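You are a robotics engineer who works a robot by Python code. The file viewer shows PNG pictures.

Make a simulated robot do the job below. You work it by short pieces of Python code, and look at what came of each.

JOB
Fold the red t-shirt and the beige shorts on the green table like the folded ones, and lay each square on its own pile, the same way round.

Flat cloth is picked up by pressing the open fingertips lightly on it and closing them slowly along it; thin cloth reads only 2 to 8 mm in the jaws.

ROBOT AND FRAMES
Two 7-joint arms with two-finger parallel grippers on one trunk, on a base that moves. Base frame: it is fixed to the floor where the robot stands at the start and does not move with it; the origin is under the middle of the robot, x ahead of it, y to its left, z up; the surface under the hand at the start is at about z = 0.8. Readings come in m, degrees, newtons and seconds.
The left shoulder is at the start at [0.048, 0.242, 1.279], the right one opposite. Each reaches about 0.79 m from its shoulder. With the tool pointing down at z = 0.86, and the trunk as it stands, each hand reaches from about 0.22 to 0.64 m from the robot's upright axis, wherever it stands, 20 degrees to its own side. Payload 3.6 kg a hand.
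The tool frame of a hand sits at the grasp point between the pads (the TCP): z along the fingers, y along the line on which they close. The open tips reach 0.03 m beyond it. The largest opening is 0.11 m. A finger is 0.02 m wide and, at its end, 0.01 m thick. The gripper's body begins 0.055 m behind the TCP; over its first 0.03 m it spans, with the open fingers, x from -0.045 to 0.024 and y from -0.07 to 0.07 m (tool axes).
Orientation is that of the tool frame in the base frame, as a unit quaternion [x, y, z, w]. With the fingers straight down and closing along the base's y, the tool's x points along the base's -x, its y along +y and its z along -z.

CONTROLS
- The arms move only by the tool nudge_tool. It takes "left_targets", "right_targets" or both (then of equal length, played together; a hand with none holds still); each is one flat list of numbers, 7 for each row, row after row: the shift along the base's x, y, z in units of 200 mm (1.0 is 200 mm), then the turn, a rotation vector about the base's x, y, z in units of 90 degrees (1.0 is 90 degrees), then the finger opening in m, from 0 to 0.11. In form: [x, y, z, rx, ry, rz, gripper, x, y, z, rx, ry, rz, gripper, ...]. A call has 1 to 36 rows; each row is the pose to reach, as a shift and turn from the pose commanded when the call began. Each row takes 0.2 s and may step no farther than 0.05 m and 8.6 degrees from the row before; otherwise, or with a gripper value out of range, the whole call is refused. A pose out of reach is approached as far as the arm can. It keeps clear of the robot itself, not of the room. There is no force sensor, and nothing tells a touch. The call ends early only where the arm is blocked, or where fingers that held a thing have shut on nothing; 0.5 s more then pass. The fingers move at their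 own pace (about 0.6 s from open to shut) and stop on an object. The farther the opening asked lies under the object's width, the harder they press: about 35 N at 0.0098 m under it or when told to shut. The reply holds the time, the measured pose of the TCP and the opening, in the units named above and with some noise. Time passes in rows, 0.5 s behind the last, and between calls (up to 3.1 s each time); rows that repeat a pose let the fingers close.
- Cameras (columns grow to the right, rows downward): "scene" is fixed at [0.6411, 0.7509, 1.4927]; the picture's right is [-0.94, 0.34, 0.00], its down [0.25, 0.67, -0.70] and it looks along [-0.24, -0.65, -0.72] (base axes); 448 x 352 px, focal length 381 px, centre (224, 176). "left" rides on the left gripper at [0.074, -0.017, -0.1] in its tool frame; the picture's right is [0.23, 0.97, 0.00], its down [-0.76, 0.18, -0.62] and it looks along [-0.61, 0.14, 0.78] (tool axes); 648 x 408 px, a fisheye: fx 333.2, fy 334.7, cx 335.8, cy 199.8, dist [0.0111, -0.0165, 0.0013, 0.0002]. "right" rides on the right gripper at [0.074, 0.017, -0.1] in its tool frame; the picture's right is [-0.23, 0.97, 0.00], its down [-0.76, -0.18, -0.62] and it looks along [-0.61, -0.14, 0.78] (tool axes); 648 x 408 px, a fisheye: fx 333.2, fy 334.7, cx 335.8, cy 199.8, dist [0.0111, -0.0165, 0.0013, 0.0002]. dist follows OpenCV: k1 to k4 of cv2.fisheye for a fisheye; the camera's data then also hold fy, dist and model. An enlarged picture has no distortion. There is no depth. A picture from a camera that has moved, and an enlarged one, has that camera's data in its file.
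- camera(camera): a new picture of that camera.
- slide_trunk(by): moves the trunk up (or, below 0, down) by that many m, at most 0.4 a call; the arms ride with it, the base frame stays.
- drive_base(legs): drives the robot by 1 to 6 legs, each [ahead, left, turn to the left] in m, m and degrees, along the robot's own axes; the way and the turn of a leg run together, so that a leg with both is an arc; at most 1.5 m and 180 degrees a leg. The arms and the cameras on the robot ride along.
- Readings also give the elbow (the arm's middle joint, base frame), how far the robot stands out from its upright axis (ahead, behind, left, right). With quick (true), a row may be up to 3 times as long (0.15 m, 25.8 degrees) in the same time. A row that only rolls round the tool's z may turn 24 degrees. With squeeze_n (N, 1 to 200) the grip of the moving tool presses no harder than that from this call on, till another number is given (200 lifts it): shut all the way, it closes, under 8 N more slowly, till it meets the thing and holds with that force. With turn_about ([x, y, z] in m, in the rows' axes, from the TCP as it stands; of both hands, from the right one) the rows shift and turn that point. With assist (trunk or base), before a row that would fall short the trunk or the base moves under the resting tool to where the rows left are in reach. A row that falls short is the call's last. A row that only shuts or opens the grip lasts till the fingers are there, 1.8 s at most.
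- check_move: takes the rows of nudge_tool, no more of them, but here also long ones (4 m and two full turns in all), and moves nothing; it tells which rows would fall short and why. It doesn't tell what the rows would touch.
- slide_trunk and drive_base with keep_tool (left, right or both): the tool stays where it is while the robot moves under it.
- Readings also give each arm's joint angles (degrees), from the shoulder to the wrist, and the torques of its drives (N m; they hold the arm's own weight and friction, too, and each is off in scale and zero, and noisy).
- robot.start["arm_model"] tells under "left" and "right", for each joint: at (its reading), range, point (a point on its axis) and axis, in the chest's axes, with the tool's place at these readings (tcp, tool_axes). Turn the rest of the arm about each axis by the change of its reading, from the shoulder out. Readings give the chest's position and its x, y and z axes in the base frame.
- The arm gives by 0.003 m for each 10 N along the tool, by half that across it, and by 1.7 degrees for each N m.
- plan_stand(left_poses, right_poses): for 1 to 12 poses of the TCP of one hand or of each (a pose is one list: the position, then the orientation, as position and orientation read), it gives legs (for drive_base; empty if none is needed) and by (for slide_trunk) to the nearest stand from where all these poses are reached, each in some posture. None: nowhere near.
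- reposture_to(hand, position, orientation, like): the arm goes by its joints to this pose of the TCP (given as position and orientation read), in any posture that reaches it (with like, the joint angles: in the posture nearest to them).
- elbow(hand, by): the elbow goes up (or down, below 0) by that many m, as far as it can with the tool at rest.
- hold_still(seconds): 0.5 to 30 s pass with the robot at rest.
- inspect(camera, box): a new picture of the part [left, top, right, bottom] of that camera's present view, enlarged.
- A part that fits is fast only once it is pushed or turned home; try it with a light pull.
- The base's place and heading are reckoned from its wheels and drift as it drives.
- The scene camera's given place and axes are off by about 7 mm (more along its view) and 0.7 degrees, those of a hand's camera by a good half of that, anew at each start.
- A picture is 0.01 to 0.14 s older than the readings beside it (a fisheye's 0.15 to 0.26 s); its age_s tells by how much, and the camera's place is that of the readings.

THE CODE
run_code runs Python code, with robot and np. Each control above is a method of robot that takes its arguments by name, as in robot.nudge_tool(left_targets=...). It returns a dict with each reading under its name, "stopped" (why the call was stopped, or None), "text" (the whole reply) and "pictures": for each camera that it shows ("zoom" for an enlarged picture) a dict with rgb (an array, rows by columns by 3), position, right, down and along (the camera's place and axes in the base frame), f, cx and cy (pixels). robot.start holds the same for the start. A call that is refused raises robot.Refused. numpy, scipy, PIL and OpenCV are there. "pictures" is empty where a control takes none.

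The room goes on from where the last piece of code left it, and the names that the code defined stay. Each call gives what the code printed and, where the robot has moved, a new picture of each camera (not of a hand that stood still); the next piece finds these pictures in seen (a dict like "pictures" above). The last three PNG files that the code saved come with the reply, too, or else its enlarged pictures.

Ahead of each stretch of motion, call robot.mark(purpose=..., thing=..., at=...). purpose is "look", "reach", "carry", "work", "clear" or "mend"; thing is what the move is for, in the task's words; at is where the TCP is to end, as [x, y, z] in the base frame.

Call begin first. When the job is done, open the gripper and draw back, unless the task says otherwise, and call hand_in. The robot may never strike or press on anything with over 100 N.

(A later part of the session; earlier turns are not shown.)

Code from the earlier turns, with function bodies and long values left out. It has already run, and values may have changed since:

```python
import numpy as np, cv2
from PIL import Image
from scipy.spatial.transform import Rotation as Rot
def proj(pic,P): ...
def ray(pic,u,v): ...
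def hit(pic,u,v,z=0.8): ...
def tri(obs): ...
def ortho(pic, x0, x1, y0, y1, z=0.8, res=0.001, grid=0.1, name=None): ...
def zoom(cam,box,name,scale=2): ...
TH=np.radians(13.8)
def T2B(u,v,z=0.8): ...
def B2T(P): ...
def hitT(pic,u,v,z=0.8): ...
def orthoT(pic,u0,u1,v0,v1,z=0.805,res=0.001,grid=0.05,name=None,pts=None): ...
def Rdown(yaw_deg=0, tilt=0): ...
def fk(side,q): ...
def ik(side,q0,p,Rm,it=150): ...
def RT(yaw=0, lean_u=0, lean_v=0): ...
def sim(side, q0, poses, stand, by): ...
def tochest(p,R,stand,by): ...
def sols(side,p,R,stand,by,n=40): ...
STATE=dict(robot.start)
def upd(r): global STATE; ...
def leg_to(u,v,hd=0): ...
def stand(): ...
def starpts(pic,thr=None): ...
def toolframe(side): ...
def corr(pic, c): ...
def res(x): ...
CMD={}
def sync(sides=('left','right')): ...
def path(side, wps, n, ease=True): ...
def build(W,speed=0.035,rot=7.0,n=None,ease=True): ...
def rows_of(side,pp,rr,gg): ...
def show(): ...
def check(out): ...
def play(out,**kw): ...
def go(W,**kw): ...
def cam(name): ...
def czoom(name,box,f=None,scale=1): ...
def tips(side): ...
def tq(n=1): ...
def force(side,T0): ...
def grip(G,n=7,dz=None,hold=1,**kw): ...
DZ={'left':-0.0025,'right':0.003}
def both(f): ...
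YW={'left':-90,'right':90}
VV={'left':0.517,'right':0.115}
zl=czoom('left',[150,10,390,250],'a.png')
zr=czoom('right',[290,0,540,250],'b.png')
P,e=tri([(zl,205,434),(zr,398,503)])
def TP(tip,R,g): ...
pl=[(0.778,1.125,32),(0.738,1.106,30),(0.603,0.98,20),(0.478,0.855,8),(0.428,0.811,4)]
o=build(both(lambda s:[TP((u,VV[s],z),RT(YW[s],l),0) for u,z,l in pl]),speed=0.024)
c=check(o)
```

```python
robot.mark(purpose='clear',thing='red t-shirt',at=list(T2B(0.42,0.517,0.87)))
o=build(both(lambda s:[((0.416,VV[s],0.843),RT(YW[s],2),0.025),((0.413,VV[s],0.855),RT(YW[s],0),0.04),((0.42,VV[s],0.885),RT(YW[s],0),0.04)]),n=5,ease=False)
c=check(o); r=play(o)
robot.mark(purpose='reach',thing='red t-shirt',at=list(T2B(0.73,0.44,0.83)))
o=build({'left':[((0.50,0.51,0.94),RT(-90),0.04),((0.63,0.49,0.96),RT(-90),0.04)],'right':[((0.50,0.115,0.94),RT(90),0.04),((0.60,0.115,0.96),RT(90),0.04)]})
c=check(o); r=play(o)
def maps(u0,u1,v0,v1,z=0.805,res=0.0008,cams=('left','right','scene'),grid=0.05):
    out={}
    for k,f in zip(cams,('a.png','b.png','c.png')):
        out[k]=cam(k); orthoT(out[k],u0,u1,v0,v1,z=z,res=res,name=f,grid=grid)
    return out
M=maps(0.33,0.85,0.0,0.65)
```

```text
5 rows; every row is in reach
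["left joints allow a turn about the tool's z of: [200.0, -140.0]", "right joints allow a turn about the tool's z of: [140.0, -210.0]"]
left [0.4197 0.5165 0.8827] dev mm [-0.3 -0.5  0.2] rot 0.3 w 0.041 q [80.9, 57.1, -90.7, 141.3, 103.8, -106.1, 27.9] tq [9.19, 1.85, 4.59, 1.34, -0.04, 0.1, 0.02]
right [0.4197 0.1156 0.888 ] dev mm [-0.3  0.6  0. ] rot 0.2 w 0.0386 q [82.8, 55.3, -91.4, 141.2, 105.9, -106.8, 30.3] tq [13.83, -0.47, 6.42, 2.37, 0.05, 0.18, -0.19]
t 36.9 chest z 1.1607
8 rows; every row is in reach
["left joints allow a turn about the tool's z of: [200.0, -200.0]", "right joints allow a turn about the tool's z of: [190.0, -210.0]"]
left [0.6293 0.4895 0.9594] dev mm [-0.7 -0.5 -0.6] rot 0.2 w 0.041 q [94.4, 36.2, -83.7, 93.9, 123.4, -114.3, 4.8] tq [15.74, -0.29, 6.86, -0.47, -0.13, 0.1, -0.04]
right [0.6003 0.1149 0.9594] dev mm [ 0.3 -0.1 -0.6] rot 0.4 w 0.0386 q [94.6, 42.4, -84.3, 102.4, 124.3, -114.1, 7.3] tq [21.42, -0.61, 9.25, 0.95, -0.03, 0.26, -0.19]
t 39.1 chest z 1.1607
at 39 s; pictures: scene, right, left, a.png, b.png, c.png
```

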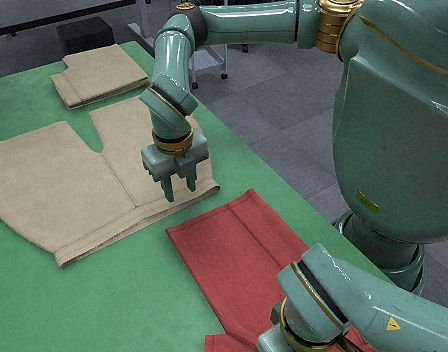

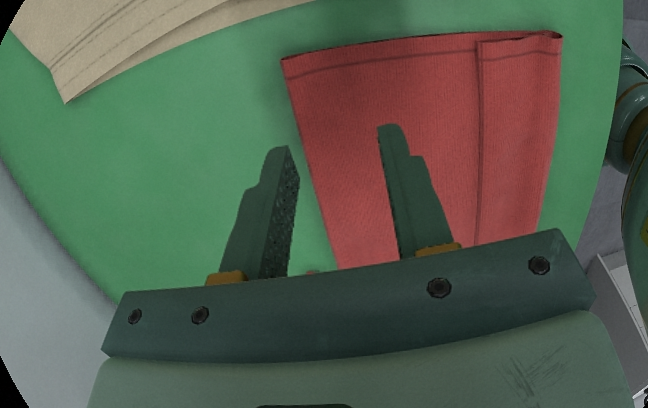

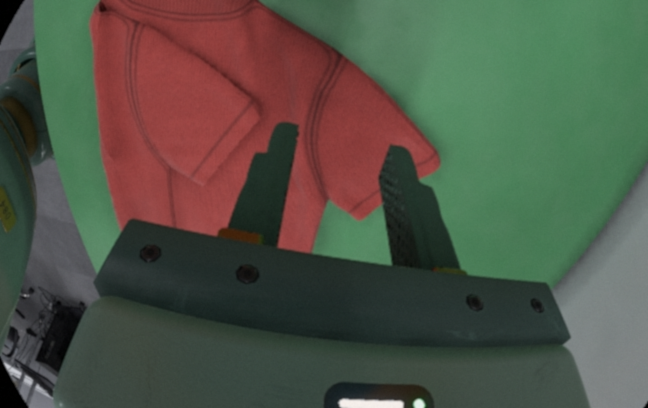

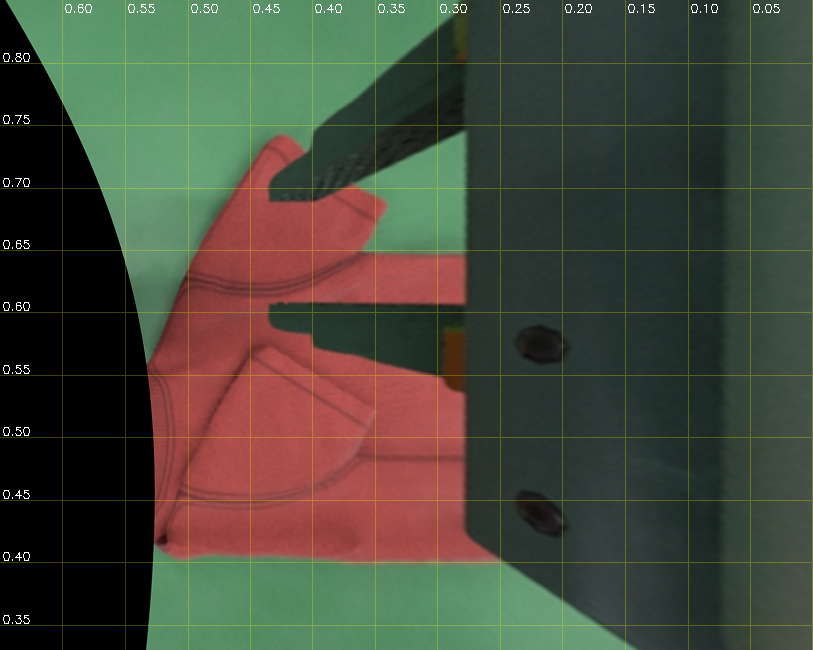

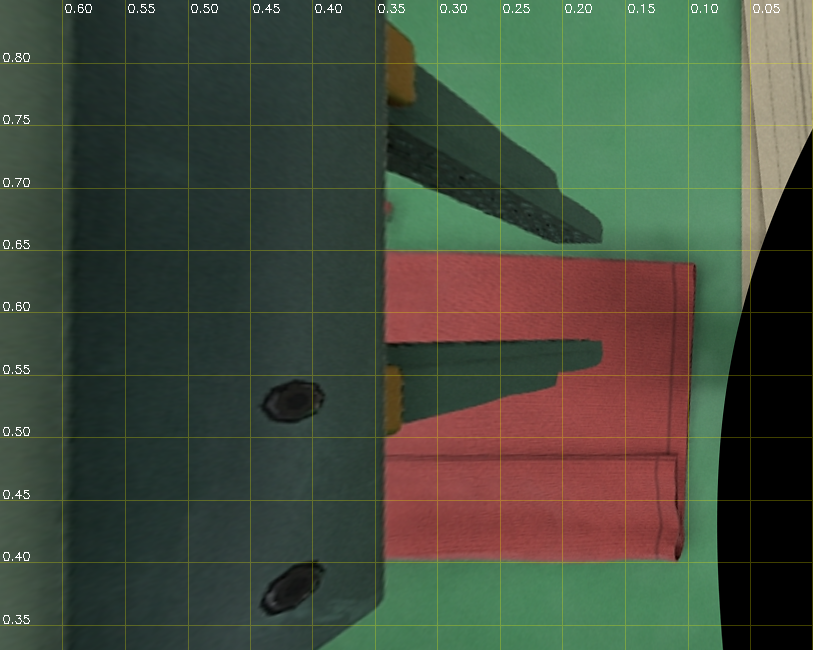

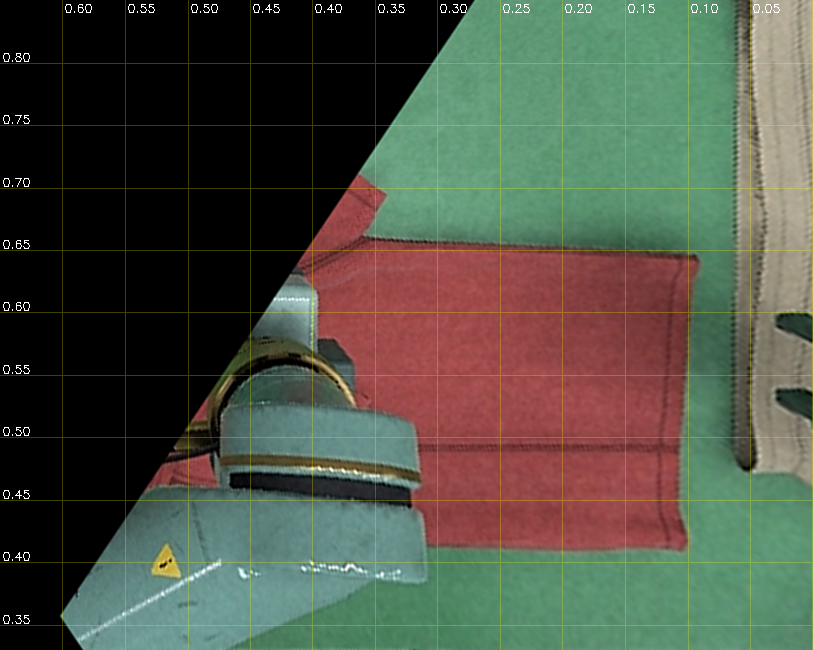

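```python
robot.mark(purpose='reach',thing='red t-shirt',at=list(T2B(0.728,0.423,0.83)))
o=build({'left':[TP((0.722,0.43,0.85),RT(-90,-3),0.04),TP((0.728,0.423,0.812),RT(-90,-3),0.04)],'right':[TP((0.628,0.11,0.85),RT(90,-3),0.04),TP((0.63,0.109,0.816),RT(90,-3),0.04)]},speed=0.03)
c=check(o); r=play(o); T0=tq()
zl=czoom('left',[220,20,470,220]); zr=czoom('right',[160,60,460,260])
a=orthoT(zl,0.62,0.84,0.33,0.51,z=0.802,res=0.0004,grid=0.02,pts=tips('left')); b=orthoT(zr,0.52,0.74,0.04,0.22,z=0.806,res=0.0004,grid=0.02,pts=tips('right'))
Image.fromarray(np.hstack([a,b])).save('a.png')
```

```text
7 rows; every row is in reach
["left joints allow a turn about the tool's z of: [140.0, -200.0]", "right joints allow a turn about the tool's z of: [200.0, -170.0]"]
left [0.7295 0.4224 0.8406] dev mm [-0.1 -0.6 -1.4] rot 0.3 w 0.041 q [84.0, 4.7, -80.1, 37.5, 107.0, -102.5, -26.1] tq [19.64, -0.32, 3.42, 1.31, -0.1, 0.11, 0.04]
right [0.6308 0.1094 0.8454] dev mm [-0.8  0.4 -0.6] rot 0.3 w 0.0386 q [80.5, 36.4, -83.1, 86.4, 110.1, -104.5, -7.4] tq [23.79, -0.62, 8.49, 1.67, -0.03, 0.23, -0.15]
t 41.0 chest z 1.1608
at 41 s; pictures: scene, right, left, a.png
```

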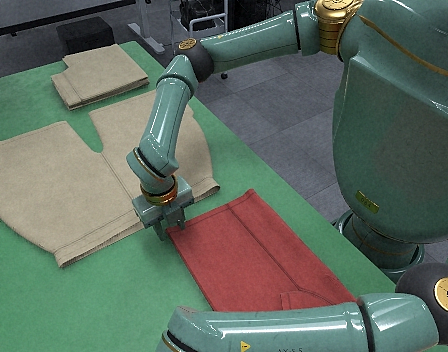

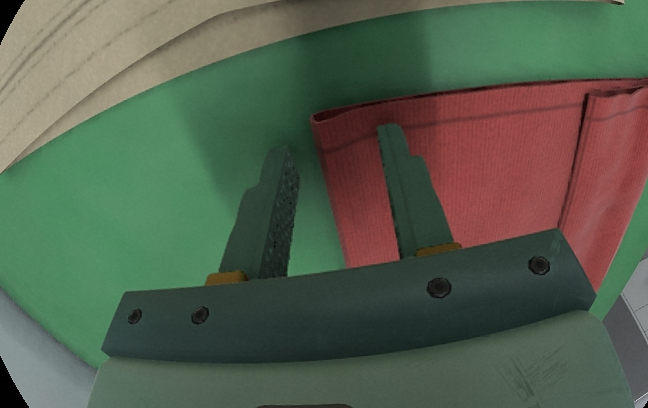

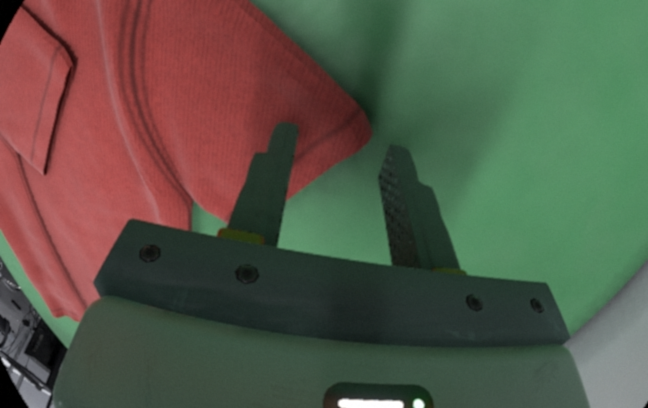

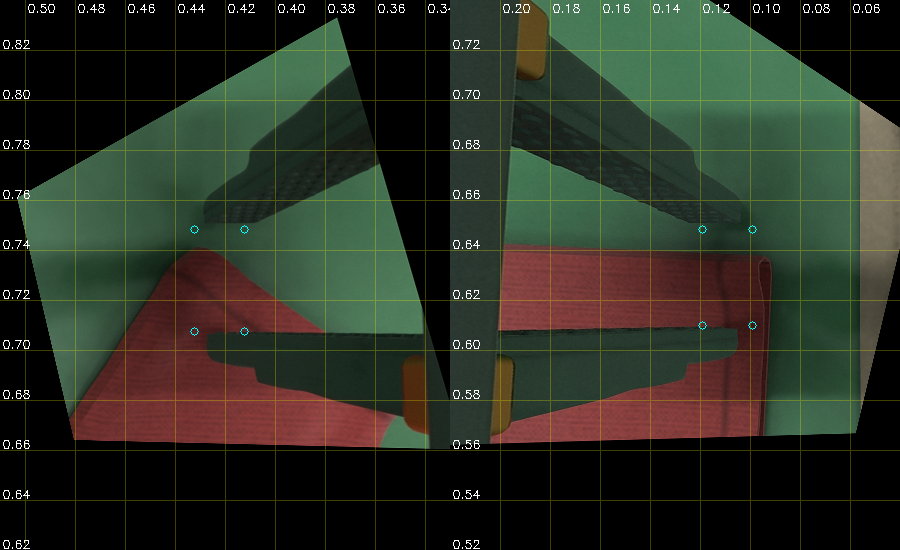

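```python
r=go({'left':[TP((0.728,0.428,0.7955),RT(-90,-3),0.04)],'right':[TP((0.628,0.107,0.801),RT(90,-3),0.04)]},n=2)
print([force(s,T0) for s in('left','right')])
dv={s:STATE[s+'_position'][2]-CMD[s][0][2] for s in CMD}
if all(0.0008<d<0.005 for d in dv.values()):
    robot.mark(purpose='work',thing='red t-shirt',at=list(T2B(0.71,0.428,0.83)))
    o=build({'left':[TP((0.710,0.428,0.7955),RT(-90,-3),0.0)],'right':[TP((0.610,0.107,0.801),RT(90,-3),0.0)]},n=7,ease=False)
    o={s:(np.vstack([a[0],a[0][-1:]]),Rot.concatenate([a[1],a[1][-1:]]),np.r_[a[2],0]) for s,a in o.items()}
    r=play(o)
    zl=czoom('left',[220,20,470,220],'a.png'); zr=czoom('right',[200,60,460,260],'b.png')
```

```text
["left joints allow a turn about the tool's z of: [140.0, -200.0]", "right joints allow a turn about the tool's z of: [190.0, -170.0]"]
left [0.7291 0.4264 0.8267] dev mm [-0.5 -1.6  1.2] rot 0.3 w 0.041 q [82.7, 4.2, -80.0, 35.3, 105.4, -100.3, -28.5] tq [17.14, -0.35, 2.73, 0.28, -0.21, -0.07, -0.06]
right [0.6294 0.1076 0.8325] dev mm [-0.1  0.6  1.5] rot 0.0 w 0.0387 q [78.9, 36.3, -83.1, 85.8, 107.9, -102.9, -8.6] tq [19.82, 0.52, 7.21, 2.52, 0.4, 0.14, -0.25]
t 41.7 chest z 1.1608
[4.7, 7.2]
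["left joints allow a turn about the tool's z of: [150.0, -200.0]", "right joints allow a turn about the tool's z of: [180.0, -170.0]"]
left [0.7122 0.4268 0.8274] dev mm [ 0.6 -1.2  1.9] rot 0.5 w 0.0027 q [81.6, 9.9, -80.7, 47.9, 105.8, -101.5, -21.1] tq [15.13, -0.12, 2.91, 0.87, 0.19, -0.06, 0.04]
right [0.6123 0.1079 0.8326] dev mm [0.7 0.9 1.6] rot 0.1 w 0.0034 q [78.4, 38.7, -83.6, 91.1, 107.4, -102.5, -5.9] tq [18.34, -0.28, 6.05, 1.88, 0.62, 0.09, -0.25]
t 43.4 chest z 1.1606
at 43 s; pictures: scene, right, left, a.png, b.png
```

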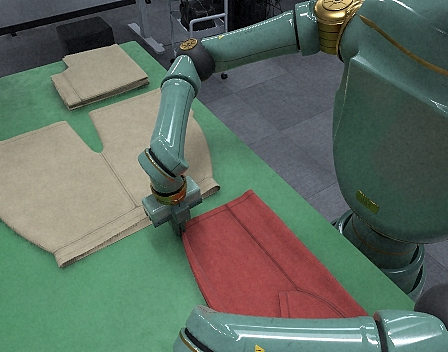

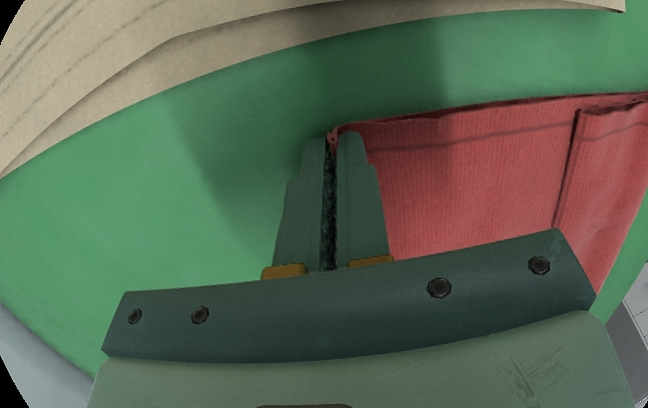

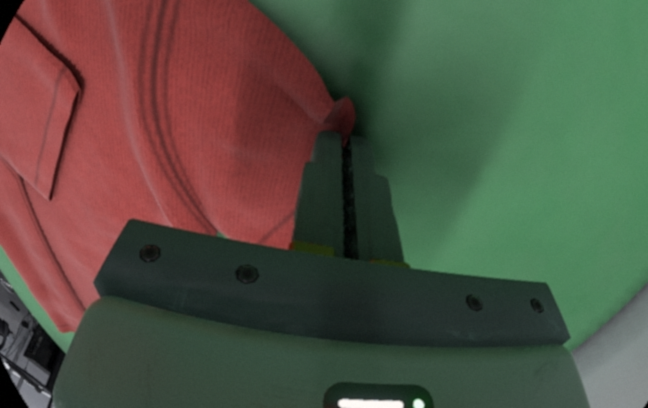

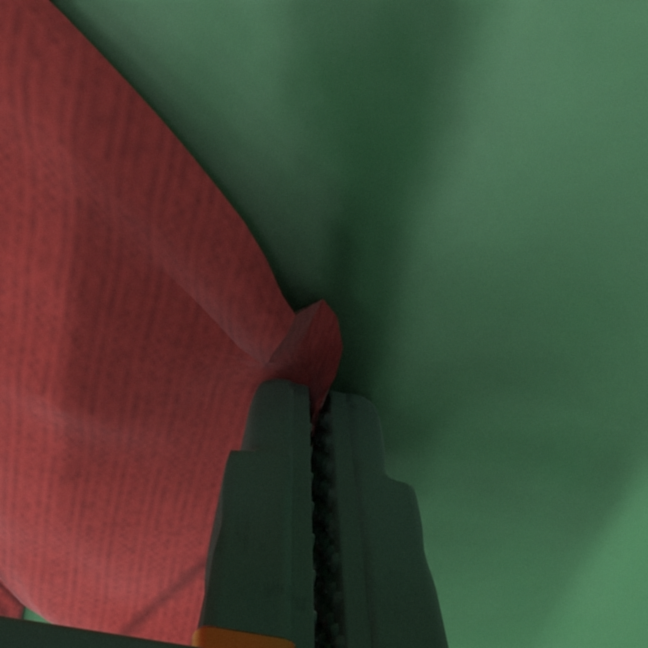

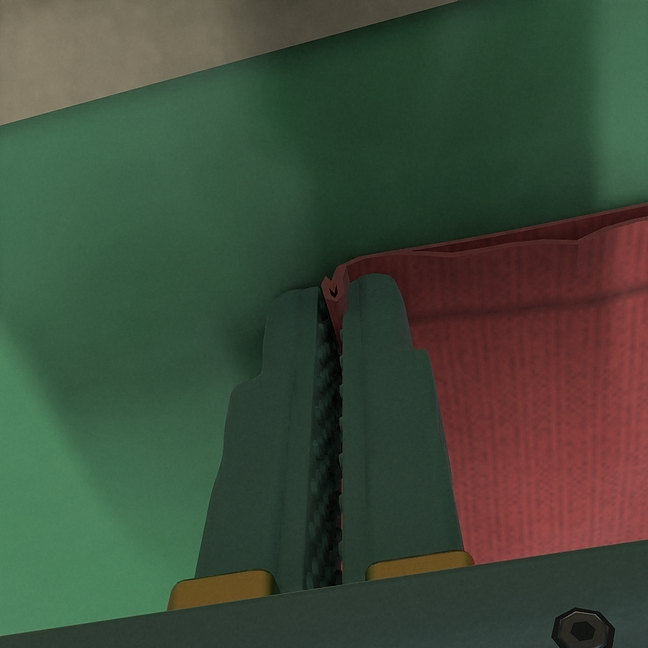

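```python
def arc(s,u0,u1,v0,v1,l0,l1,z1,k=0.85,m=6):
    uc=(u0+u1)/2; r=abs(u0-u1)/2; w=[]
    for f in np.arange(1,m+1)/m:
        ph=np.pi*f
        w.append(TP((uc+(u0-uc)*np.cos(ph),v0+(v1-v0)*f,0.802+k*r*np.sin(ph)+(z1-0.802)*f+DZ[s]),RT(YW[s],l0+(l1-l0)*f),0))
    return w
o=build({'left':arc('left',0.710,0.438,0.428,0.431,-3,6,0.816),'right':arc('right',0.610,0.528,0.107,0.111,-3,22,0.816)},speed=0.022)
c=check(o)
if 'every row' in c['text']:
    robot.mark(purpose='work',thing='red t-shirt',at=list(T2B(0.435,0.43,0.845)))
    r=play(o)
    M=maps(0.33,0.70,0.0,0.65,z=0.81)
```

```text
21 rows; every row is in reach
["left joints allow a turn about the tool's z of: [210.0, -130.0]", "right joints allow a turn about the tool's z of: [160.0, -200.0]"]
left [0.4345 0.4305 0.8426] dev mm [-0.3 -0.5 -0.7] rot 0.4 w 0.0027 q [80.1, 36.7, -98.8, 133.4, 91.5, -105.8, 42.1] tq [11.7, 0.32, 5.12, 2.3, -0.18, -0.12, 0.08]
right [0.5169 0.1114 0.8464] dev mm [ 0.1  0.4 -0.4] rot 0.2 w 0.0032 q [70.8, 53.8, -87.6, 131.7, 71.5, -98.3, 21.0] tq [15.09, 0.93, 7.36, 3.78, -0.57, 0.11, -0.28]
t 47.8 chest z 1.1607
at 49 s; pictures: scene, right, left, a.png, b.png, c.png
```

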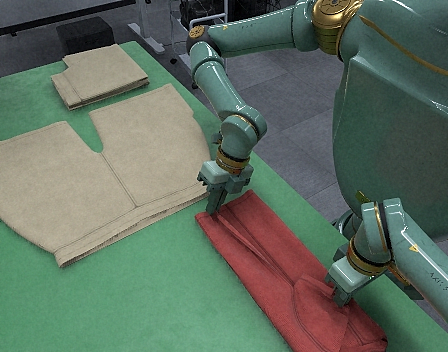

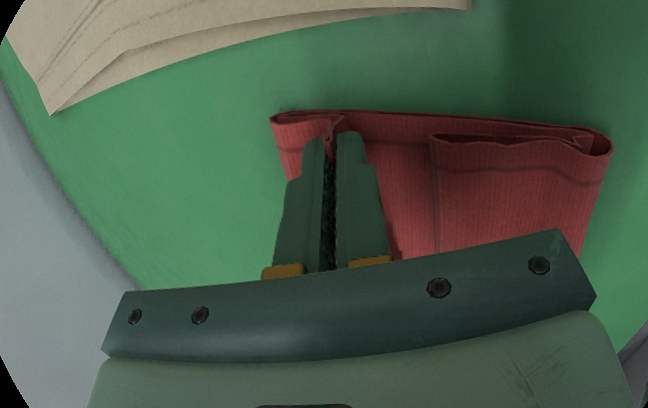

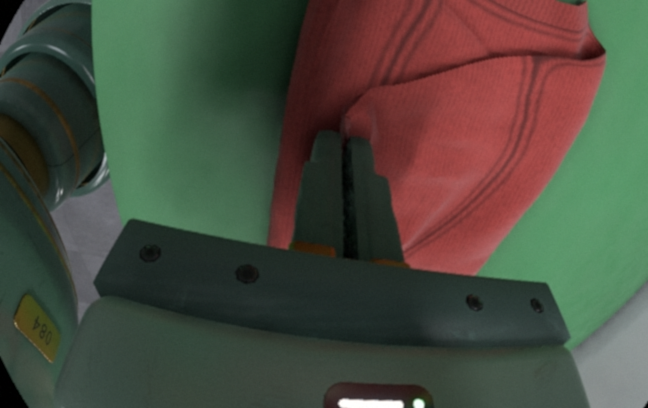

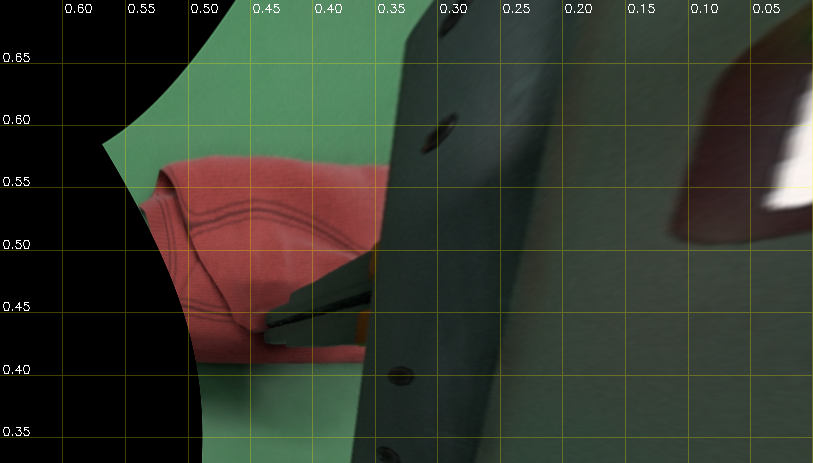

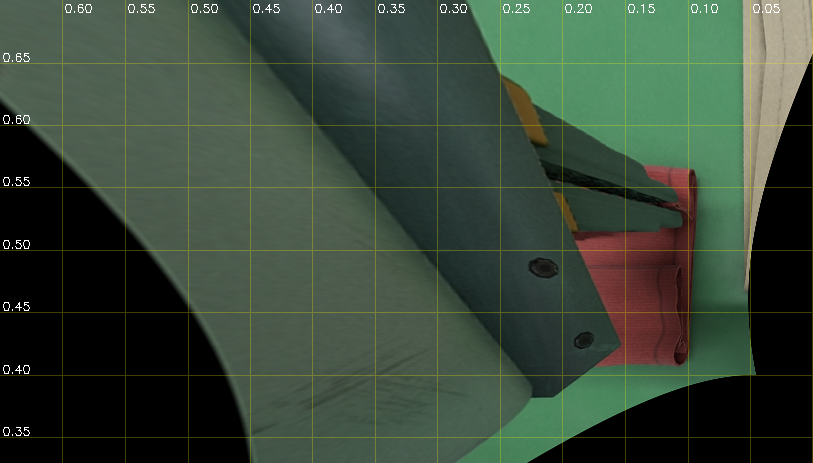

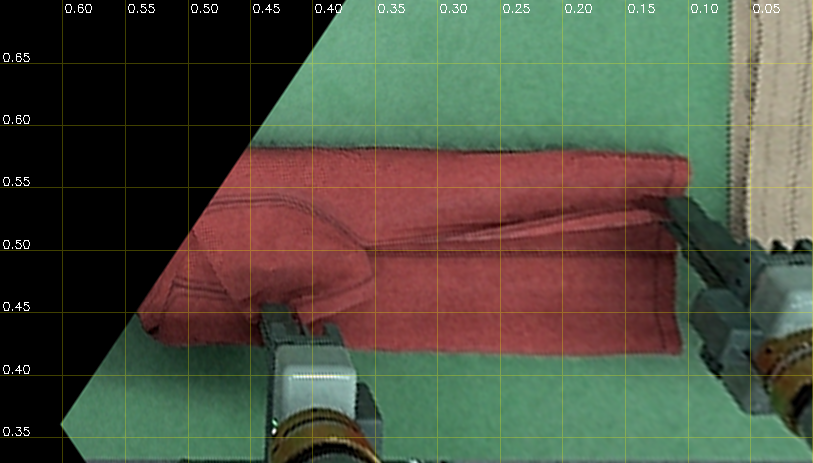

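```python
robot.mark(purpose='clear',thing='red t-shirt',at=list(T2B(0.45,0.43,0.95)))
o=build({'left':[TP((0.430,0.431,0.818),RT(-90,4),0.022),TP((0.424,0.431,0.83),RT(-90,2),0.035),TP((0.43,0.431,0.865),RT(-90,0),0.04)],
         'right':[TP((0.520,0.111,0.826),RT(90,22),0.022),TP((0.510,0.111,0.84),RT(90,20),0.035),TP((0.503,0.111,0.87),RT(90,16),0.04)]},n=5,ease=False)
c=check(o); r=play(o)
M=maps(0.33,0.70,0.0,0.65,z=0.81)
```

```text
5 rows; every row is in reach
["left joints allow a turn about the tool's z of: [240.0, -130.0]", "right joints allow a turn about the tool's z of: [140.0, -190.0]"]
left [0.4294 0.43   0.8946] dev mm [-0.6 -1.  -0.4] rot 0.2 w 0.0398 q [88.1, 36.9, -94.7, 134.3, 109.1, -107.1, 41.8] tq [11.78, -0.52, 5.35, 1.08, -0.07, -0.01, 0.04]
right [0.4944 0.1113 0.899 ] dev mm [-0.3  0.3  0.2] rot 0.2 w 0.0403 q [79.4, 55.4, -85.3, 137.0, 91.3, -106.2, 25.2] tq [15.67, 0.42, 7.17, 2.44, -0.29, 0.13, -0.28]
t 50.1 chest z 1.1614
at 50 s; pictures: scene, right, left, a.png, b.png, c.png
```

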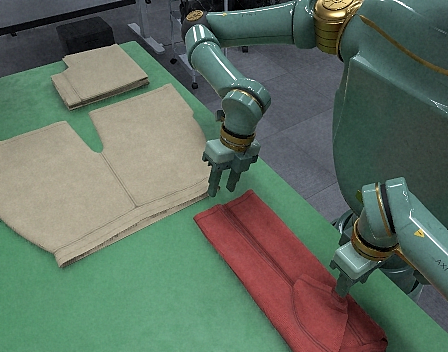

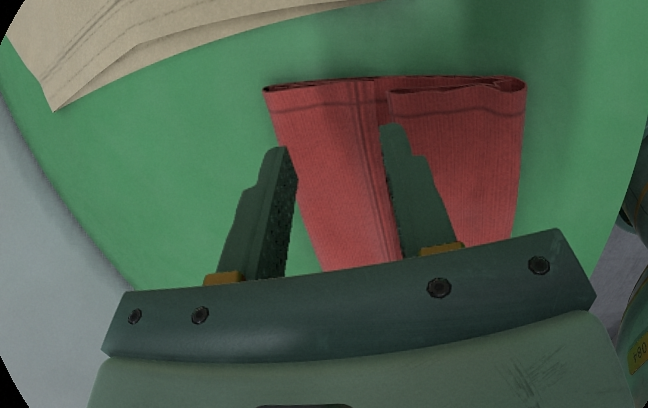

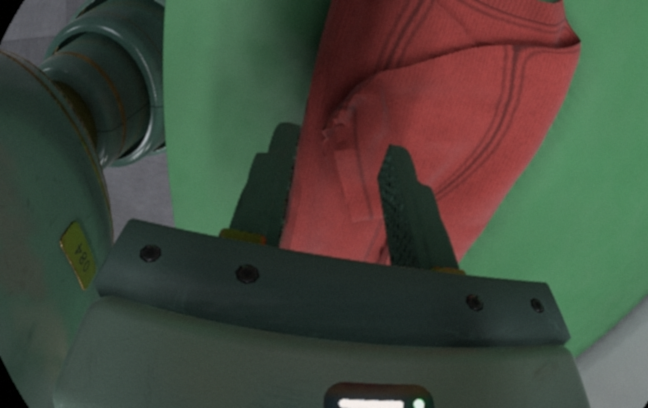

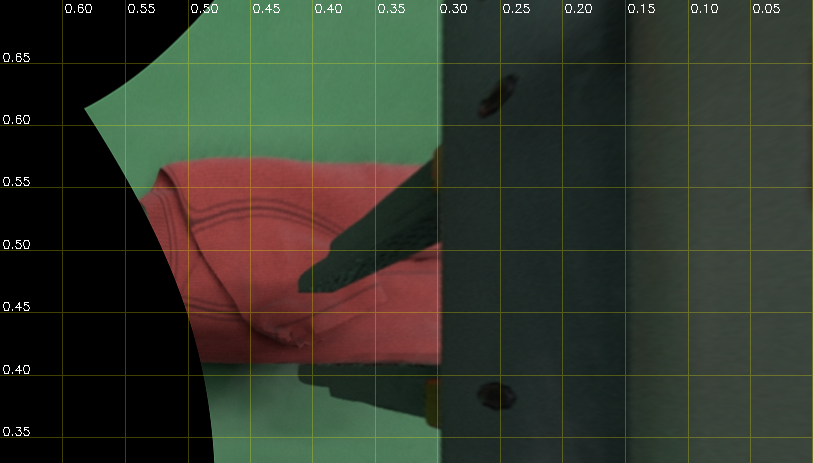

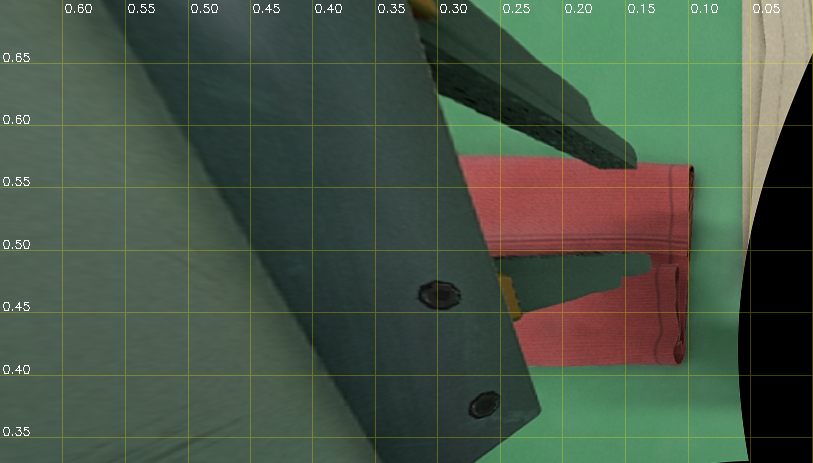

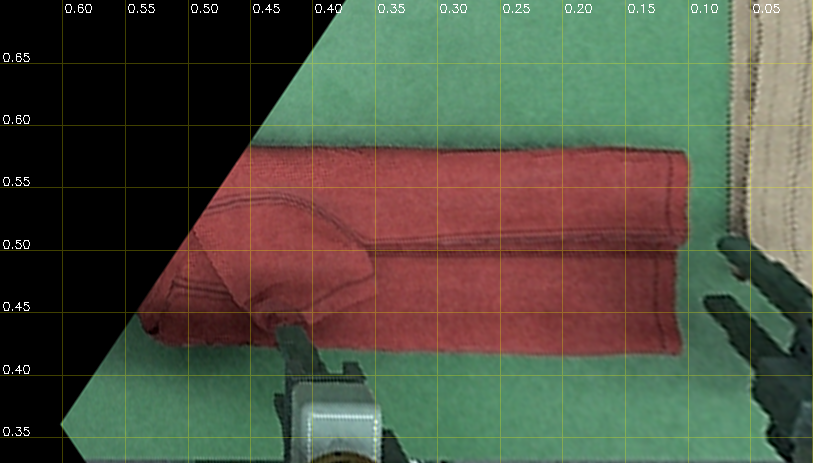

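```python
zl=czoom('left',[290,60,400,170],'a.png'); zs=czoom('scene',[270,255,400,352],'b.png',2); zr=czoom('right',[350,40,550,160],'c.png')
def chest(by):
    return np.array([0.030-0.262*by,0,1.2805+by]),Rot.from_euler('y',4.41-45.6*by,degrees=True).as_matrix()
def sim(side,q0,poses,stand,by,full=False):
    Rb=Rot.from_euler('z',TH+np.radians(stand[2])).as_matrix(); o=T2B(stand[0],stand[1],0); cp,ch=chest(by)
    q=np.array(q0,float); out=[]
    for w in poses:
        p,R=w[0],w[1]
        pb=Rb.T@(T2B(*p)-o); q,e,el=ik(side,q,ch.T@(pb-cp),ch.T@Rb.T@R.as_matrix())
        t,TA,pts,axs=fk(side,q); W=lambda a:B2T(Rb@(ch@a+cp)+o)
        out.append((q.round(0),round(float(e),3),W(pts[3]).round(2),W(pts[5]).round(2),(ch@pts[5]+cp).round(2)))
    return out
print(sim('left',STATE['left_joint angles'],[(B2T(CMD['left'][0]),CMD['left'][1])],stand(),-0.12),B2T(np.array(STATE['left_elbow'])))
for st,by in (((0.09,0.33,-25),-0.12),((0.08,0.36,-30),-0.12),((0.10,0.31,-20),-0.12),((0.10,0.31,0),-0.12)):
    print(st)
    for s,u,yaw,l in (('left',0.553,-180,-12),('right',0.425,0,3)):
        ps=[TP((u,0.3,0.9),RT((yaw+YW[s])/2,l),0),TP((u,0.11,0.80),RT(yaw,l),0),TP((u,0.32,0.98),RT(yaw,l),0),TP((u,0.52,0.82),RT(yaw,l),0)]
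        for o in sim(s,STATE[s+'_joint angles'],ps,st,by)[1:]: print('  ',s,*o)
```

```text
[(array([  88.,   38.,  -95.,  135.,  109., -107.,   42.]), 0.0, array([0.44, 0.72, 1.1 ]), array([0.43, 0.43, 1.09]), array([0.33, 0.12, 1.09]))] [0.44010334 0.71897434 1.1011    ]
(0.09, 0.33, -25)
   left [  75.    4.  -75.   62.  110. -111.  -64.] 0.0 [0.52 0.39 1.03] [0.6  0.11 1.02] [0.55 0.02 1.02]
   left [  94.   46.  -75.  111.  147. -126.  -44.] 0.0 [0.57 0.6  1.14] [0.6  0.32 1.2 ] [0.47 0.21 1.2 ]
   left [ 56.  80. -66. 119. 115. -99. -87.] 0.0 [0.45 0.76 1.11] [0.6  0.52 1.04] [0.38 0.39 1.04]
   right [  81.   25.  -96.  113.   97. -100.   96.] 0.0 [ 0.27 -0.14  1.06] [0.41 0.11 1.02] [ 0.39 -0.06  1.02]
   right [ 107.  -12.  -87.  100.  129. -109.  122.] 0.0 [0.37 0.03 1.2 ] [0.41 0.32 1.2 ] [0.3  0.13 1.2 ]
   right [  57.  -12.  -89.   94.   80. -105.  115.] 0.155 [0.3  0.07 0.95] [0.39 0.34 0.99] [0.27 0.13 0.99]
(0.08, 0.36, -30)
   left [  76.    6.  -75.   59.  111. -110.  -65.] 0.0 [0.52 0.39 1.04] [0.6  0.11 1.02] [0.57 0.04 1.02]
   left [  94.   49.  -75.  110.  146. -125.  -43.] 0.0 [0.57 0.6  1.14] [0.6  0.32 1.2 ] [0.47 0.22 1.2 ]
   left [ 57.  83. -69. 120. 114. -95. -86.] 0.0 [0.47 0.77 1.12] [0.6  0.52 1.04] [0.37 0.4  1.04]
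   right [  80.   22.  -93.  106.   98. -100.   86.] 0.0 [ 0.23 -0.11  1.05] [0.41 0.11 1.02] [ 0.41 -0.05  1.02]
   right [ 106.  -12.  -87.   98.  129. -110.  115.] 0.0 [0.33 0.04 1.19] [0.41 0.32 1.2 ] [0.31 0.13 1.2 ]
   right [  56.  -12.  -89.   95.   79. -105.  110.] 0.148 [0.26 0.08 0.95] [0.37 0.35 0.99] [0.26 0.14 0.99]
(0.1, 0.31, -20)
   left [  74.    0.  -76.   62.  110. -113.  -64.] 0.0 [0.52 0.39 1.03] [0.6  0.11 1.02] [ 0.54 -0.02  1.02]
   left [  94.   42.  -75.  110.  147. -127.  -45.] 0.0 [0.56 0.6  1.14] [0.6  0.32 1.2 ] [0.47 0.18 1.2 ]
   left [  55.   75.  -63.  118.  116. -105.  -87.] 0.0 [0.44 0.76 1.09] [0.6  0.52 1.04] [0.4  0.37 1.04]
   right [  81.   29.  -98.  120.   95. -100.  104.] 0.0 [ 0.31 -0.16  1.06] [0.41 0.11 1.02] [ 0.36 -0.08  1.02]
   right [ 108.  -10.  -88.  103.  130. -109.  129.] 0.0 [0.4  0.03 1.2 ] [0.41 0.32 1.2 ] [0.29 0.12 1.2 ]
   right [  58.  -20.  -88.   83.   84. -114.  124.] 0.124 [0.34 0.11 0.97] [0.42 0.39 1.  ] [0.27 0.18 1.  ]
(0.1, 0.31, 0)
   left [ 83. -19. -96.  47. 116. -92. -82.] 0.051 [0.45 0.42 1.07] [0.59 0.17 1.02] [ 0.49 -0.14  1.02]
   left [ 107.   12.  -92.   86.  146. -114.  -68.] 0.0 [0.49 0.59 1.19] [0.6  0.32 1.2 ] [0.5  0.01 1.2 ]
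   left [  84.   43.  -91.   98.  120. -105.  -91.] 0.0 [0.42 0.74 1.09] [0.6  0.52 1.04] [0.5  0.21 1.04]
   right [  79.   55. -101.  137.   87.  -97.  116.] 0.0 [ 0.37 -0.17  1.08] [0.41 0.11 1.02] [ 0.31 -0.2   1.02]
   right [ 109.   10.  -89.  121.  131. -108.  145.] 0.0 [0.49 0.04 1.21] [0.41 0.32 1.2 ] [0.31 0.01 1.2 ]
   right [  69.  -21.  -87.   77.   95. -117.  136.] 0.025 [0.42 0.21 1.02] [0.42 0.49 1.03] [0.32 0.18 1.03]
at 50 s; pictures: a.png, b.png, c.png
```

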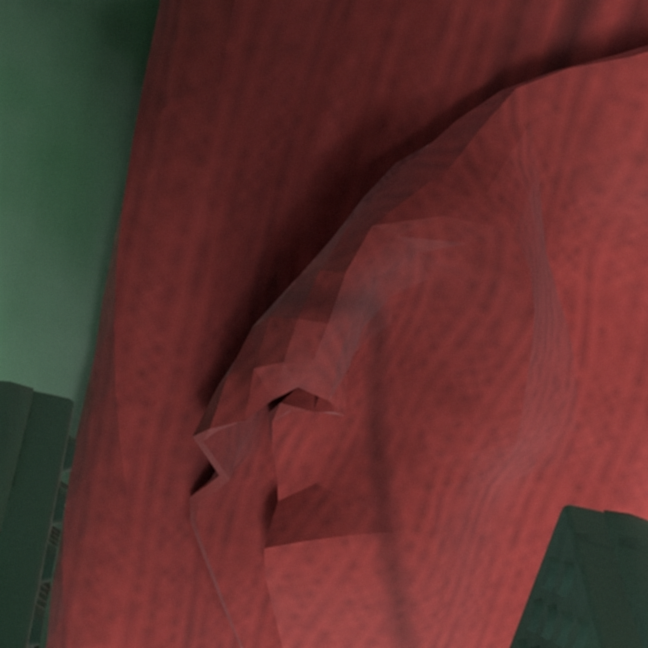

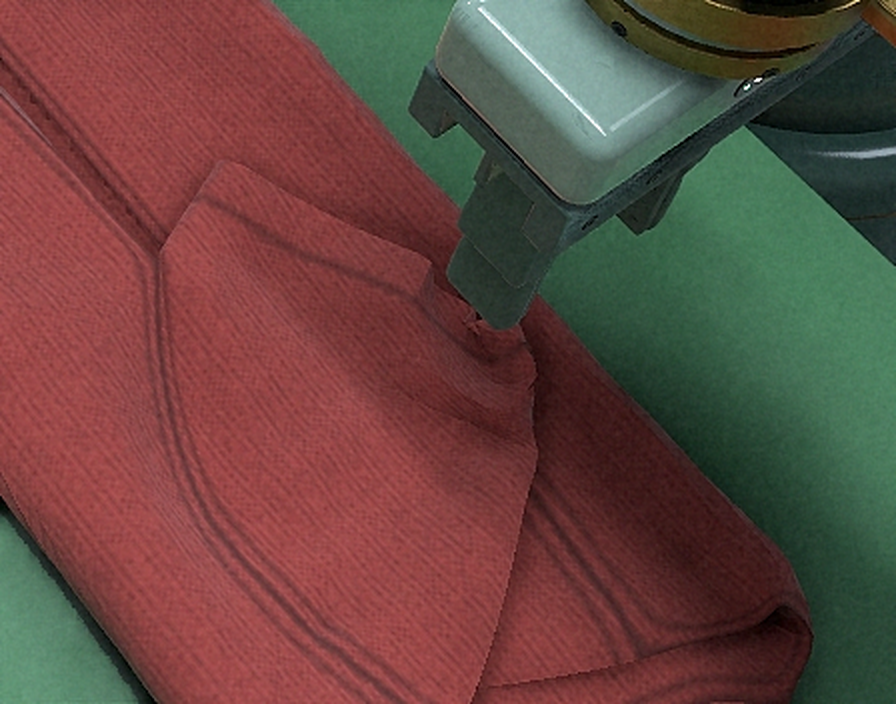

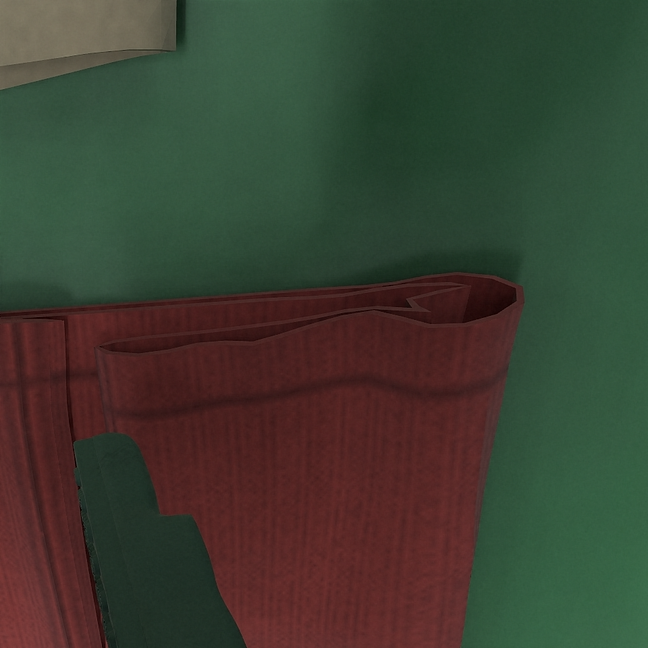

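```python
for st0,st1 in (((0.03,0.18,0),(0.03,0.41,0)),((0.05,0.19,0),(0.05,0.42,0))):
    print(st0,st1)
    for s,u,yaw,l in (('left',0.553,-180,-12),('right',0.425,0,8)):
        ps=[TP((u,0.25 if s=='left' else 0.05,0.9),RT((yaw+YW[s])/2,l),0),TP((u,0.11,0.80),RT(yaw,l,5),0),TP((u,0.20,0.94),RT(yaw,l,5),0)]
        a=sim(s,STATE[s+'_joint angles'],ps,st0,-0.12)
        b=sim(s,a[-1][0],[TP((u,0.52,0.82),RT(yaw,l,-15),0)],st1,-0.12)
        for o in a[1:]+b: print('  ',s,*o)
        if s=='left':
            c=sim(s,b[-1][0],[TP((0.49,0.33,0.81),RT(-180,0,20),0),TP((0.49,0.36,0.95),RT(-180,0,5),0)],st1,-0.12)
            d=sim(s,c[-1][0],[TP((0.5,0.42,1.07),RT(-180,0,0),0),TP((0.6,0.70,1.08),RT(-90,10,0),0),TP((0.40,0.69,0.87),RT(-90,40,0),0),TP((0.36,0.69,0.89),RT(-90,40,0),0)],st1,0)
            for o in c+d: print('     carry',*o)
```

```text
(0.03, 0.18, 0) (0.03, 0.41, 0)
   left [  84.  -21.  -90.   25.  118. -109.  -98.] 0.006 [0.38 0.28 1.08] [0.59 0.1  1.02] [ 0.56 -0.08  1.02]
   left [  98.    4.  -88.   62.  140. -127.  -75.] 0.0 [0.42 0.41 1.15] [0.6  0.18 1.15] [0.57 0.   1.15]
   left [  75.   26.  -73.   75.  119. -106. -103.] 0.0 [0.38 0.76 1.04] [0.6  0.58 1.03] [0.57 0.17 1.03]
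     carry [  84.  -20.  -98.   51.  116. -122.  -65.] 0.0 [0.38 0.52 1.08] [0.49 0.25 1.02] [ 0.46 -0.16  1.02]
     carry [  98.   -0.  -86.   82.  130. -122.  -55.] 0.0 [0.42 0.62 1.15] [0.49 0.34 1.17] [ 0.46 -0.07  1.17]
     carry [  90.   12.  -82.   86.  125. -120.  -66.] 0.0 [0.39 0.69 1.26] [0.5  0.42 1.29] [0.47 0.01 1.29]
     carry [  93.   46.  -84.   84.  115. -105.  -19.] 0.0 [0.32 0.85 1.28] [0.56 0.7  1.3 ] [0.53 0.29 1.3 ]
     carry [ 47.  69. -97. 131.  16. -74.  25.] 0.0 [0.17 0.93 1.17] [0.26 0.69 1.04] [0.23 0.28 1.04]
     carry [ 44.  73. -98. 139.  14. -79.  28.] 0.0 [0.15 0.94 1.19] [0.22 0.69 1.06] [0.19 0.28 1.06]
   right [ 77.  31. -94. 120.  87. -99. 122.] 0.0 [ 0.37 -0.2   1.04] [0.39 0.09 1.02] [ 0.36 -0.09  1.02]
   right [  97.   14.  -88.  115.  114. -109.  136.] 0.0 [ 0.42 -0.11  1.14] [0.39 0.18 1.16] [0.36 0.   1.16]
   right [  88.  -18. -103.   75.  113. -115.  133.] 0.0 [0.39 0.29 1.09] [0.39 0.58 1.03] [0.36 0.17 1.03]
(0.05, 0.19, 0) (0.05, 0.42, 0)
   left [  83.  -20.  -90.   30.  119. -110.  -93.] 0.001 [0.4  0.3  1.07] [0.6  0.09 1.01] [ 0.55 -0.1   1.01]
   left [  98.    4.  -88.   68.  141. -126.  -71.] 0.0 [0.44 0.43 1.15] [0.6  0.18 1.15] [ 0.55 -0.01  1.15]
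   left [  73.   27.  -72.   81.  118. -106.  -98.] 0.0 [0.39 0.78 1.04] [0.6  0.58 1.03] [0.55 0.16 1.03]
     carry [  83.  -21.  -98.   54.  117. -123.  -60.] 0.0 [0.4  0.52 1.07] [0.49 0.25 1.02] [ 0.44 -0.17  1.02]
     carry [  98.   -1.  -86.   85.  130. -123.  -51.] 0.0 [0.44 0.63 1.15] [0.49 0.34 1.17] [ 0.44 -0.08  1.17]
     carry [  89.   11.  -81.   89.  126. -120.  -61.] 0.0 [0.41 0.69 1.26] [0.5  0.42 1.29] [ 0.45 -0.    1.29]
     carry [  92.   48.  -84.   90.  115. -106.  -14.] 0.0 [0.33 0.87 1.27] [0.56 0.7  1.3 ] [0.51 0.28 1.3 ]
     carry [ 45.  68. -98. 134.  15. -78.  28.] 0.0 [0.19 0.94 1.17] [0.26 0.69 1.04] [0.21 0.27 1.04]
     carry [ 41.  72. -99. 142.  11. -84.  31.] 0.0 [0.17 0.95 1.18] [0.22 0.69 1.06] [0.17 0.27 1.06]
   right [  76.   33.  -94.  125.   86. -100.  125.] 0.0 [ 0.38 -0.2   1.04] [0.39 0.09 1.02] [ 0.34 -0.1   1.02]
   right [  97.   15.  -88.  120.  115. -109.  140.] 0.0 [ 0.44 -0.1   1.14] [0.39 0.18 1.16] [ 0.34 -0.01  1.16]
   right [  89.  -17. -104.   81.  114. -116.  138.] 0.0 [0.41 0.29 1.09] [0.39 0.58 1.03] [0.34 0.16 1.03]
at 50 s; pictures: none, as the robot has not moved
```

```python
robot.mark(purpose='reach',thing='red t-shirt',at=list(T2B(0.553,0.11,0.83)))
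def drive(u,v,hd=0,**kw):
    # keep the commanded poses, moved with the base
    x0,y0,h0=STATE['robot x, y, heading']; old={s:(np.array(STATE[s+'_position'])) for s in CMD}
    r=upd(robot.drive_base(legs=[leg_to(u,v,hd)],**kw)); sync(); print('stand',np.round(stand(),3)); show(); return r
r=drive(0.05,0.165)
W={'left':[TP((0.50,0.27,0.90),RT(-125,-5),0.04),TP((0.565,0.17,0.90),RT(-170,-10,3),0.04),TP((0.555,0.113,0.86),RT(-180,-12,5),0.04)],
   'right':[TP((0.44,-0.02,0.89),RT(55,12),0.04),TP((0.42,0.05,0.89),RT(10,9,3),0.04),TP((0.423,0.116,0.86),RT(0,8,5),0.04)]}
o=build(W); c=check(o)
W2={'left':W['left']+[TP((0.553,0.113,0.80),RT(-180,-12,5),0.04)],'right':W['right']+[TP((0.425,0.116,0.80),RT(0,8,5),0.04)]}
c=check(build(W2))
```

```text
stand [0.049 0.164 0.3  ]
left [0.3783 0.2823 0.8947] dev mm [0. 0. 0.] rot 0.0 w 0.0398 q [88.1, 37.0, -94.7, 134.3, 109.1, -107.1, 41.7] tq [11.44, 0.08, 5.24, 0.99, -0.04, 0.04, 0.04]
right [ 0.4435 -0.037   0.8991] dev mm [0. 0. 0.] rot 0.0 w 0.0403 q [79.4, 55.4, -85.3, 137.0, 91.2, -106.2, 25.2] tq [15.1, -0.15, 7.28, 2.1, -0.35, 0.09, -0.28]
t 52.0 chest z 1.1616
16 rows; every row is in reach
18 rows; every row is in reach
at 52 s; pictures: scene, right, left
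```

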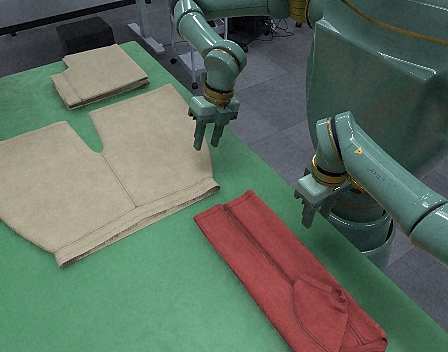

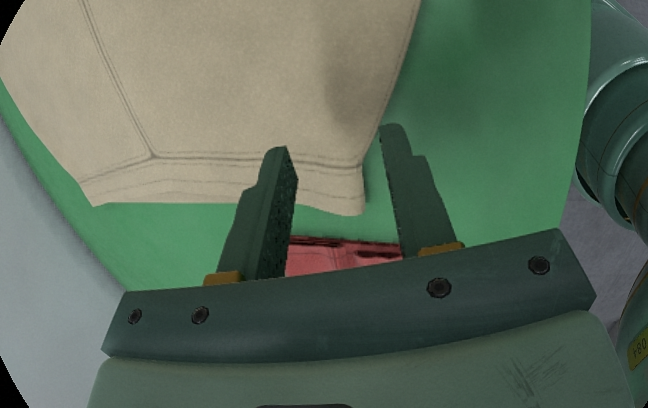

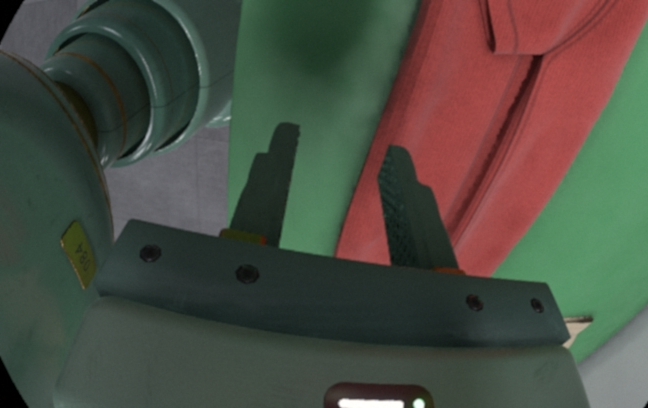

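```python
zs=czoom('scene',[180,180,400,352]); orthoT(zs,0.33,0.70,0.0,0.65,z=0.81,res=0.0008,name='c.png')
r=play(o); T0=tq()
zl=czoom('left',[170,0,500,250]); zr=czoom('right',[160,0,480,260])
a=orthoT(zl,0.38,0.62,0.03,0.25,z=0.808,res=0.0004,grid=0.02,pts=tips('left')); b=orthoT(zr,0.38,0.62,0.03,0.25,z=0.808,res=0.0004,grid=0.02,pts=tips('right'))
Image.fromarray(np.hstack([a,b])).save('a.png')
```

```text
["left joints allow a turn about the tool's z of: [100.0, -270.0]", "right joints allow a turn about the tool's z of: [40.0, -310.0]"]
left [0.5618 0.1108 0.8894] dev mm [0.6 0.3 0.2] rot 0.2 w 0.0398 q [82.8, -11.0, -74.8, 47.9, 119.2, -128.9, -76.0] tq [16.78, -2.31, 4.32, 1.99, -0.03, 0.11, 0.03]
right [0.4193 0.1142 0.8896] dev mm [0.5 0.8 0. ] rot 0.1 w 0.0403 q [86.3, 26.6, -93.5, 125.9, 98.4, -103.9, 133.2] tq [18.14, -1.64, 8.38, 2.33, -0.15, 0.29, -0.29]
t 55.6 chest z 1.1617
at 56 s; pictures: scene, right, left, c.png, a.png
```

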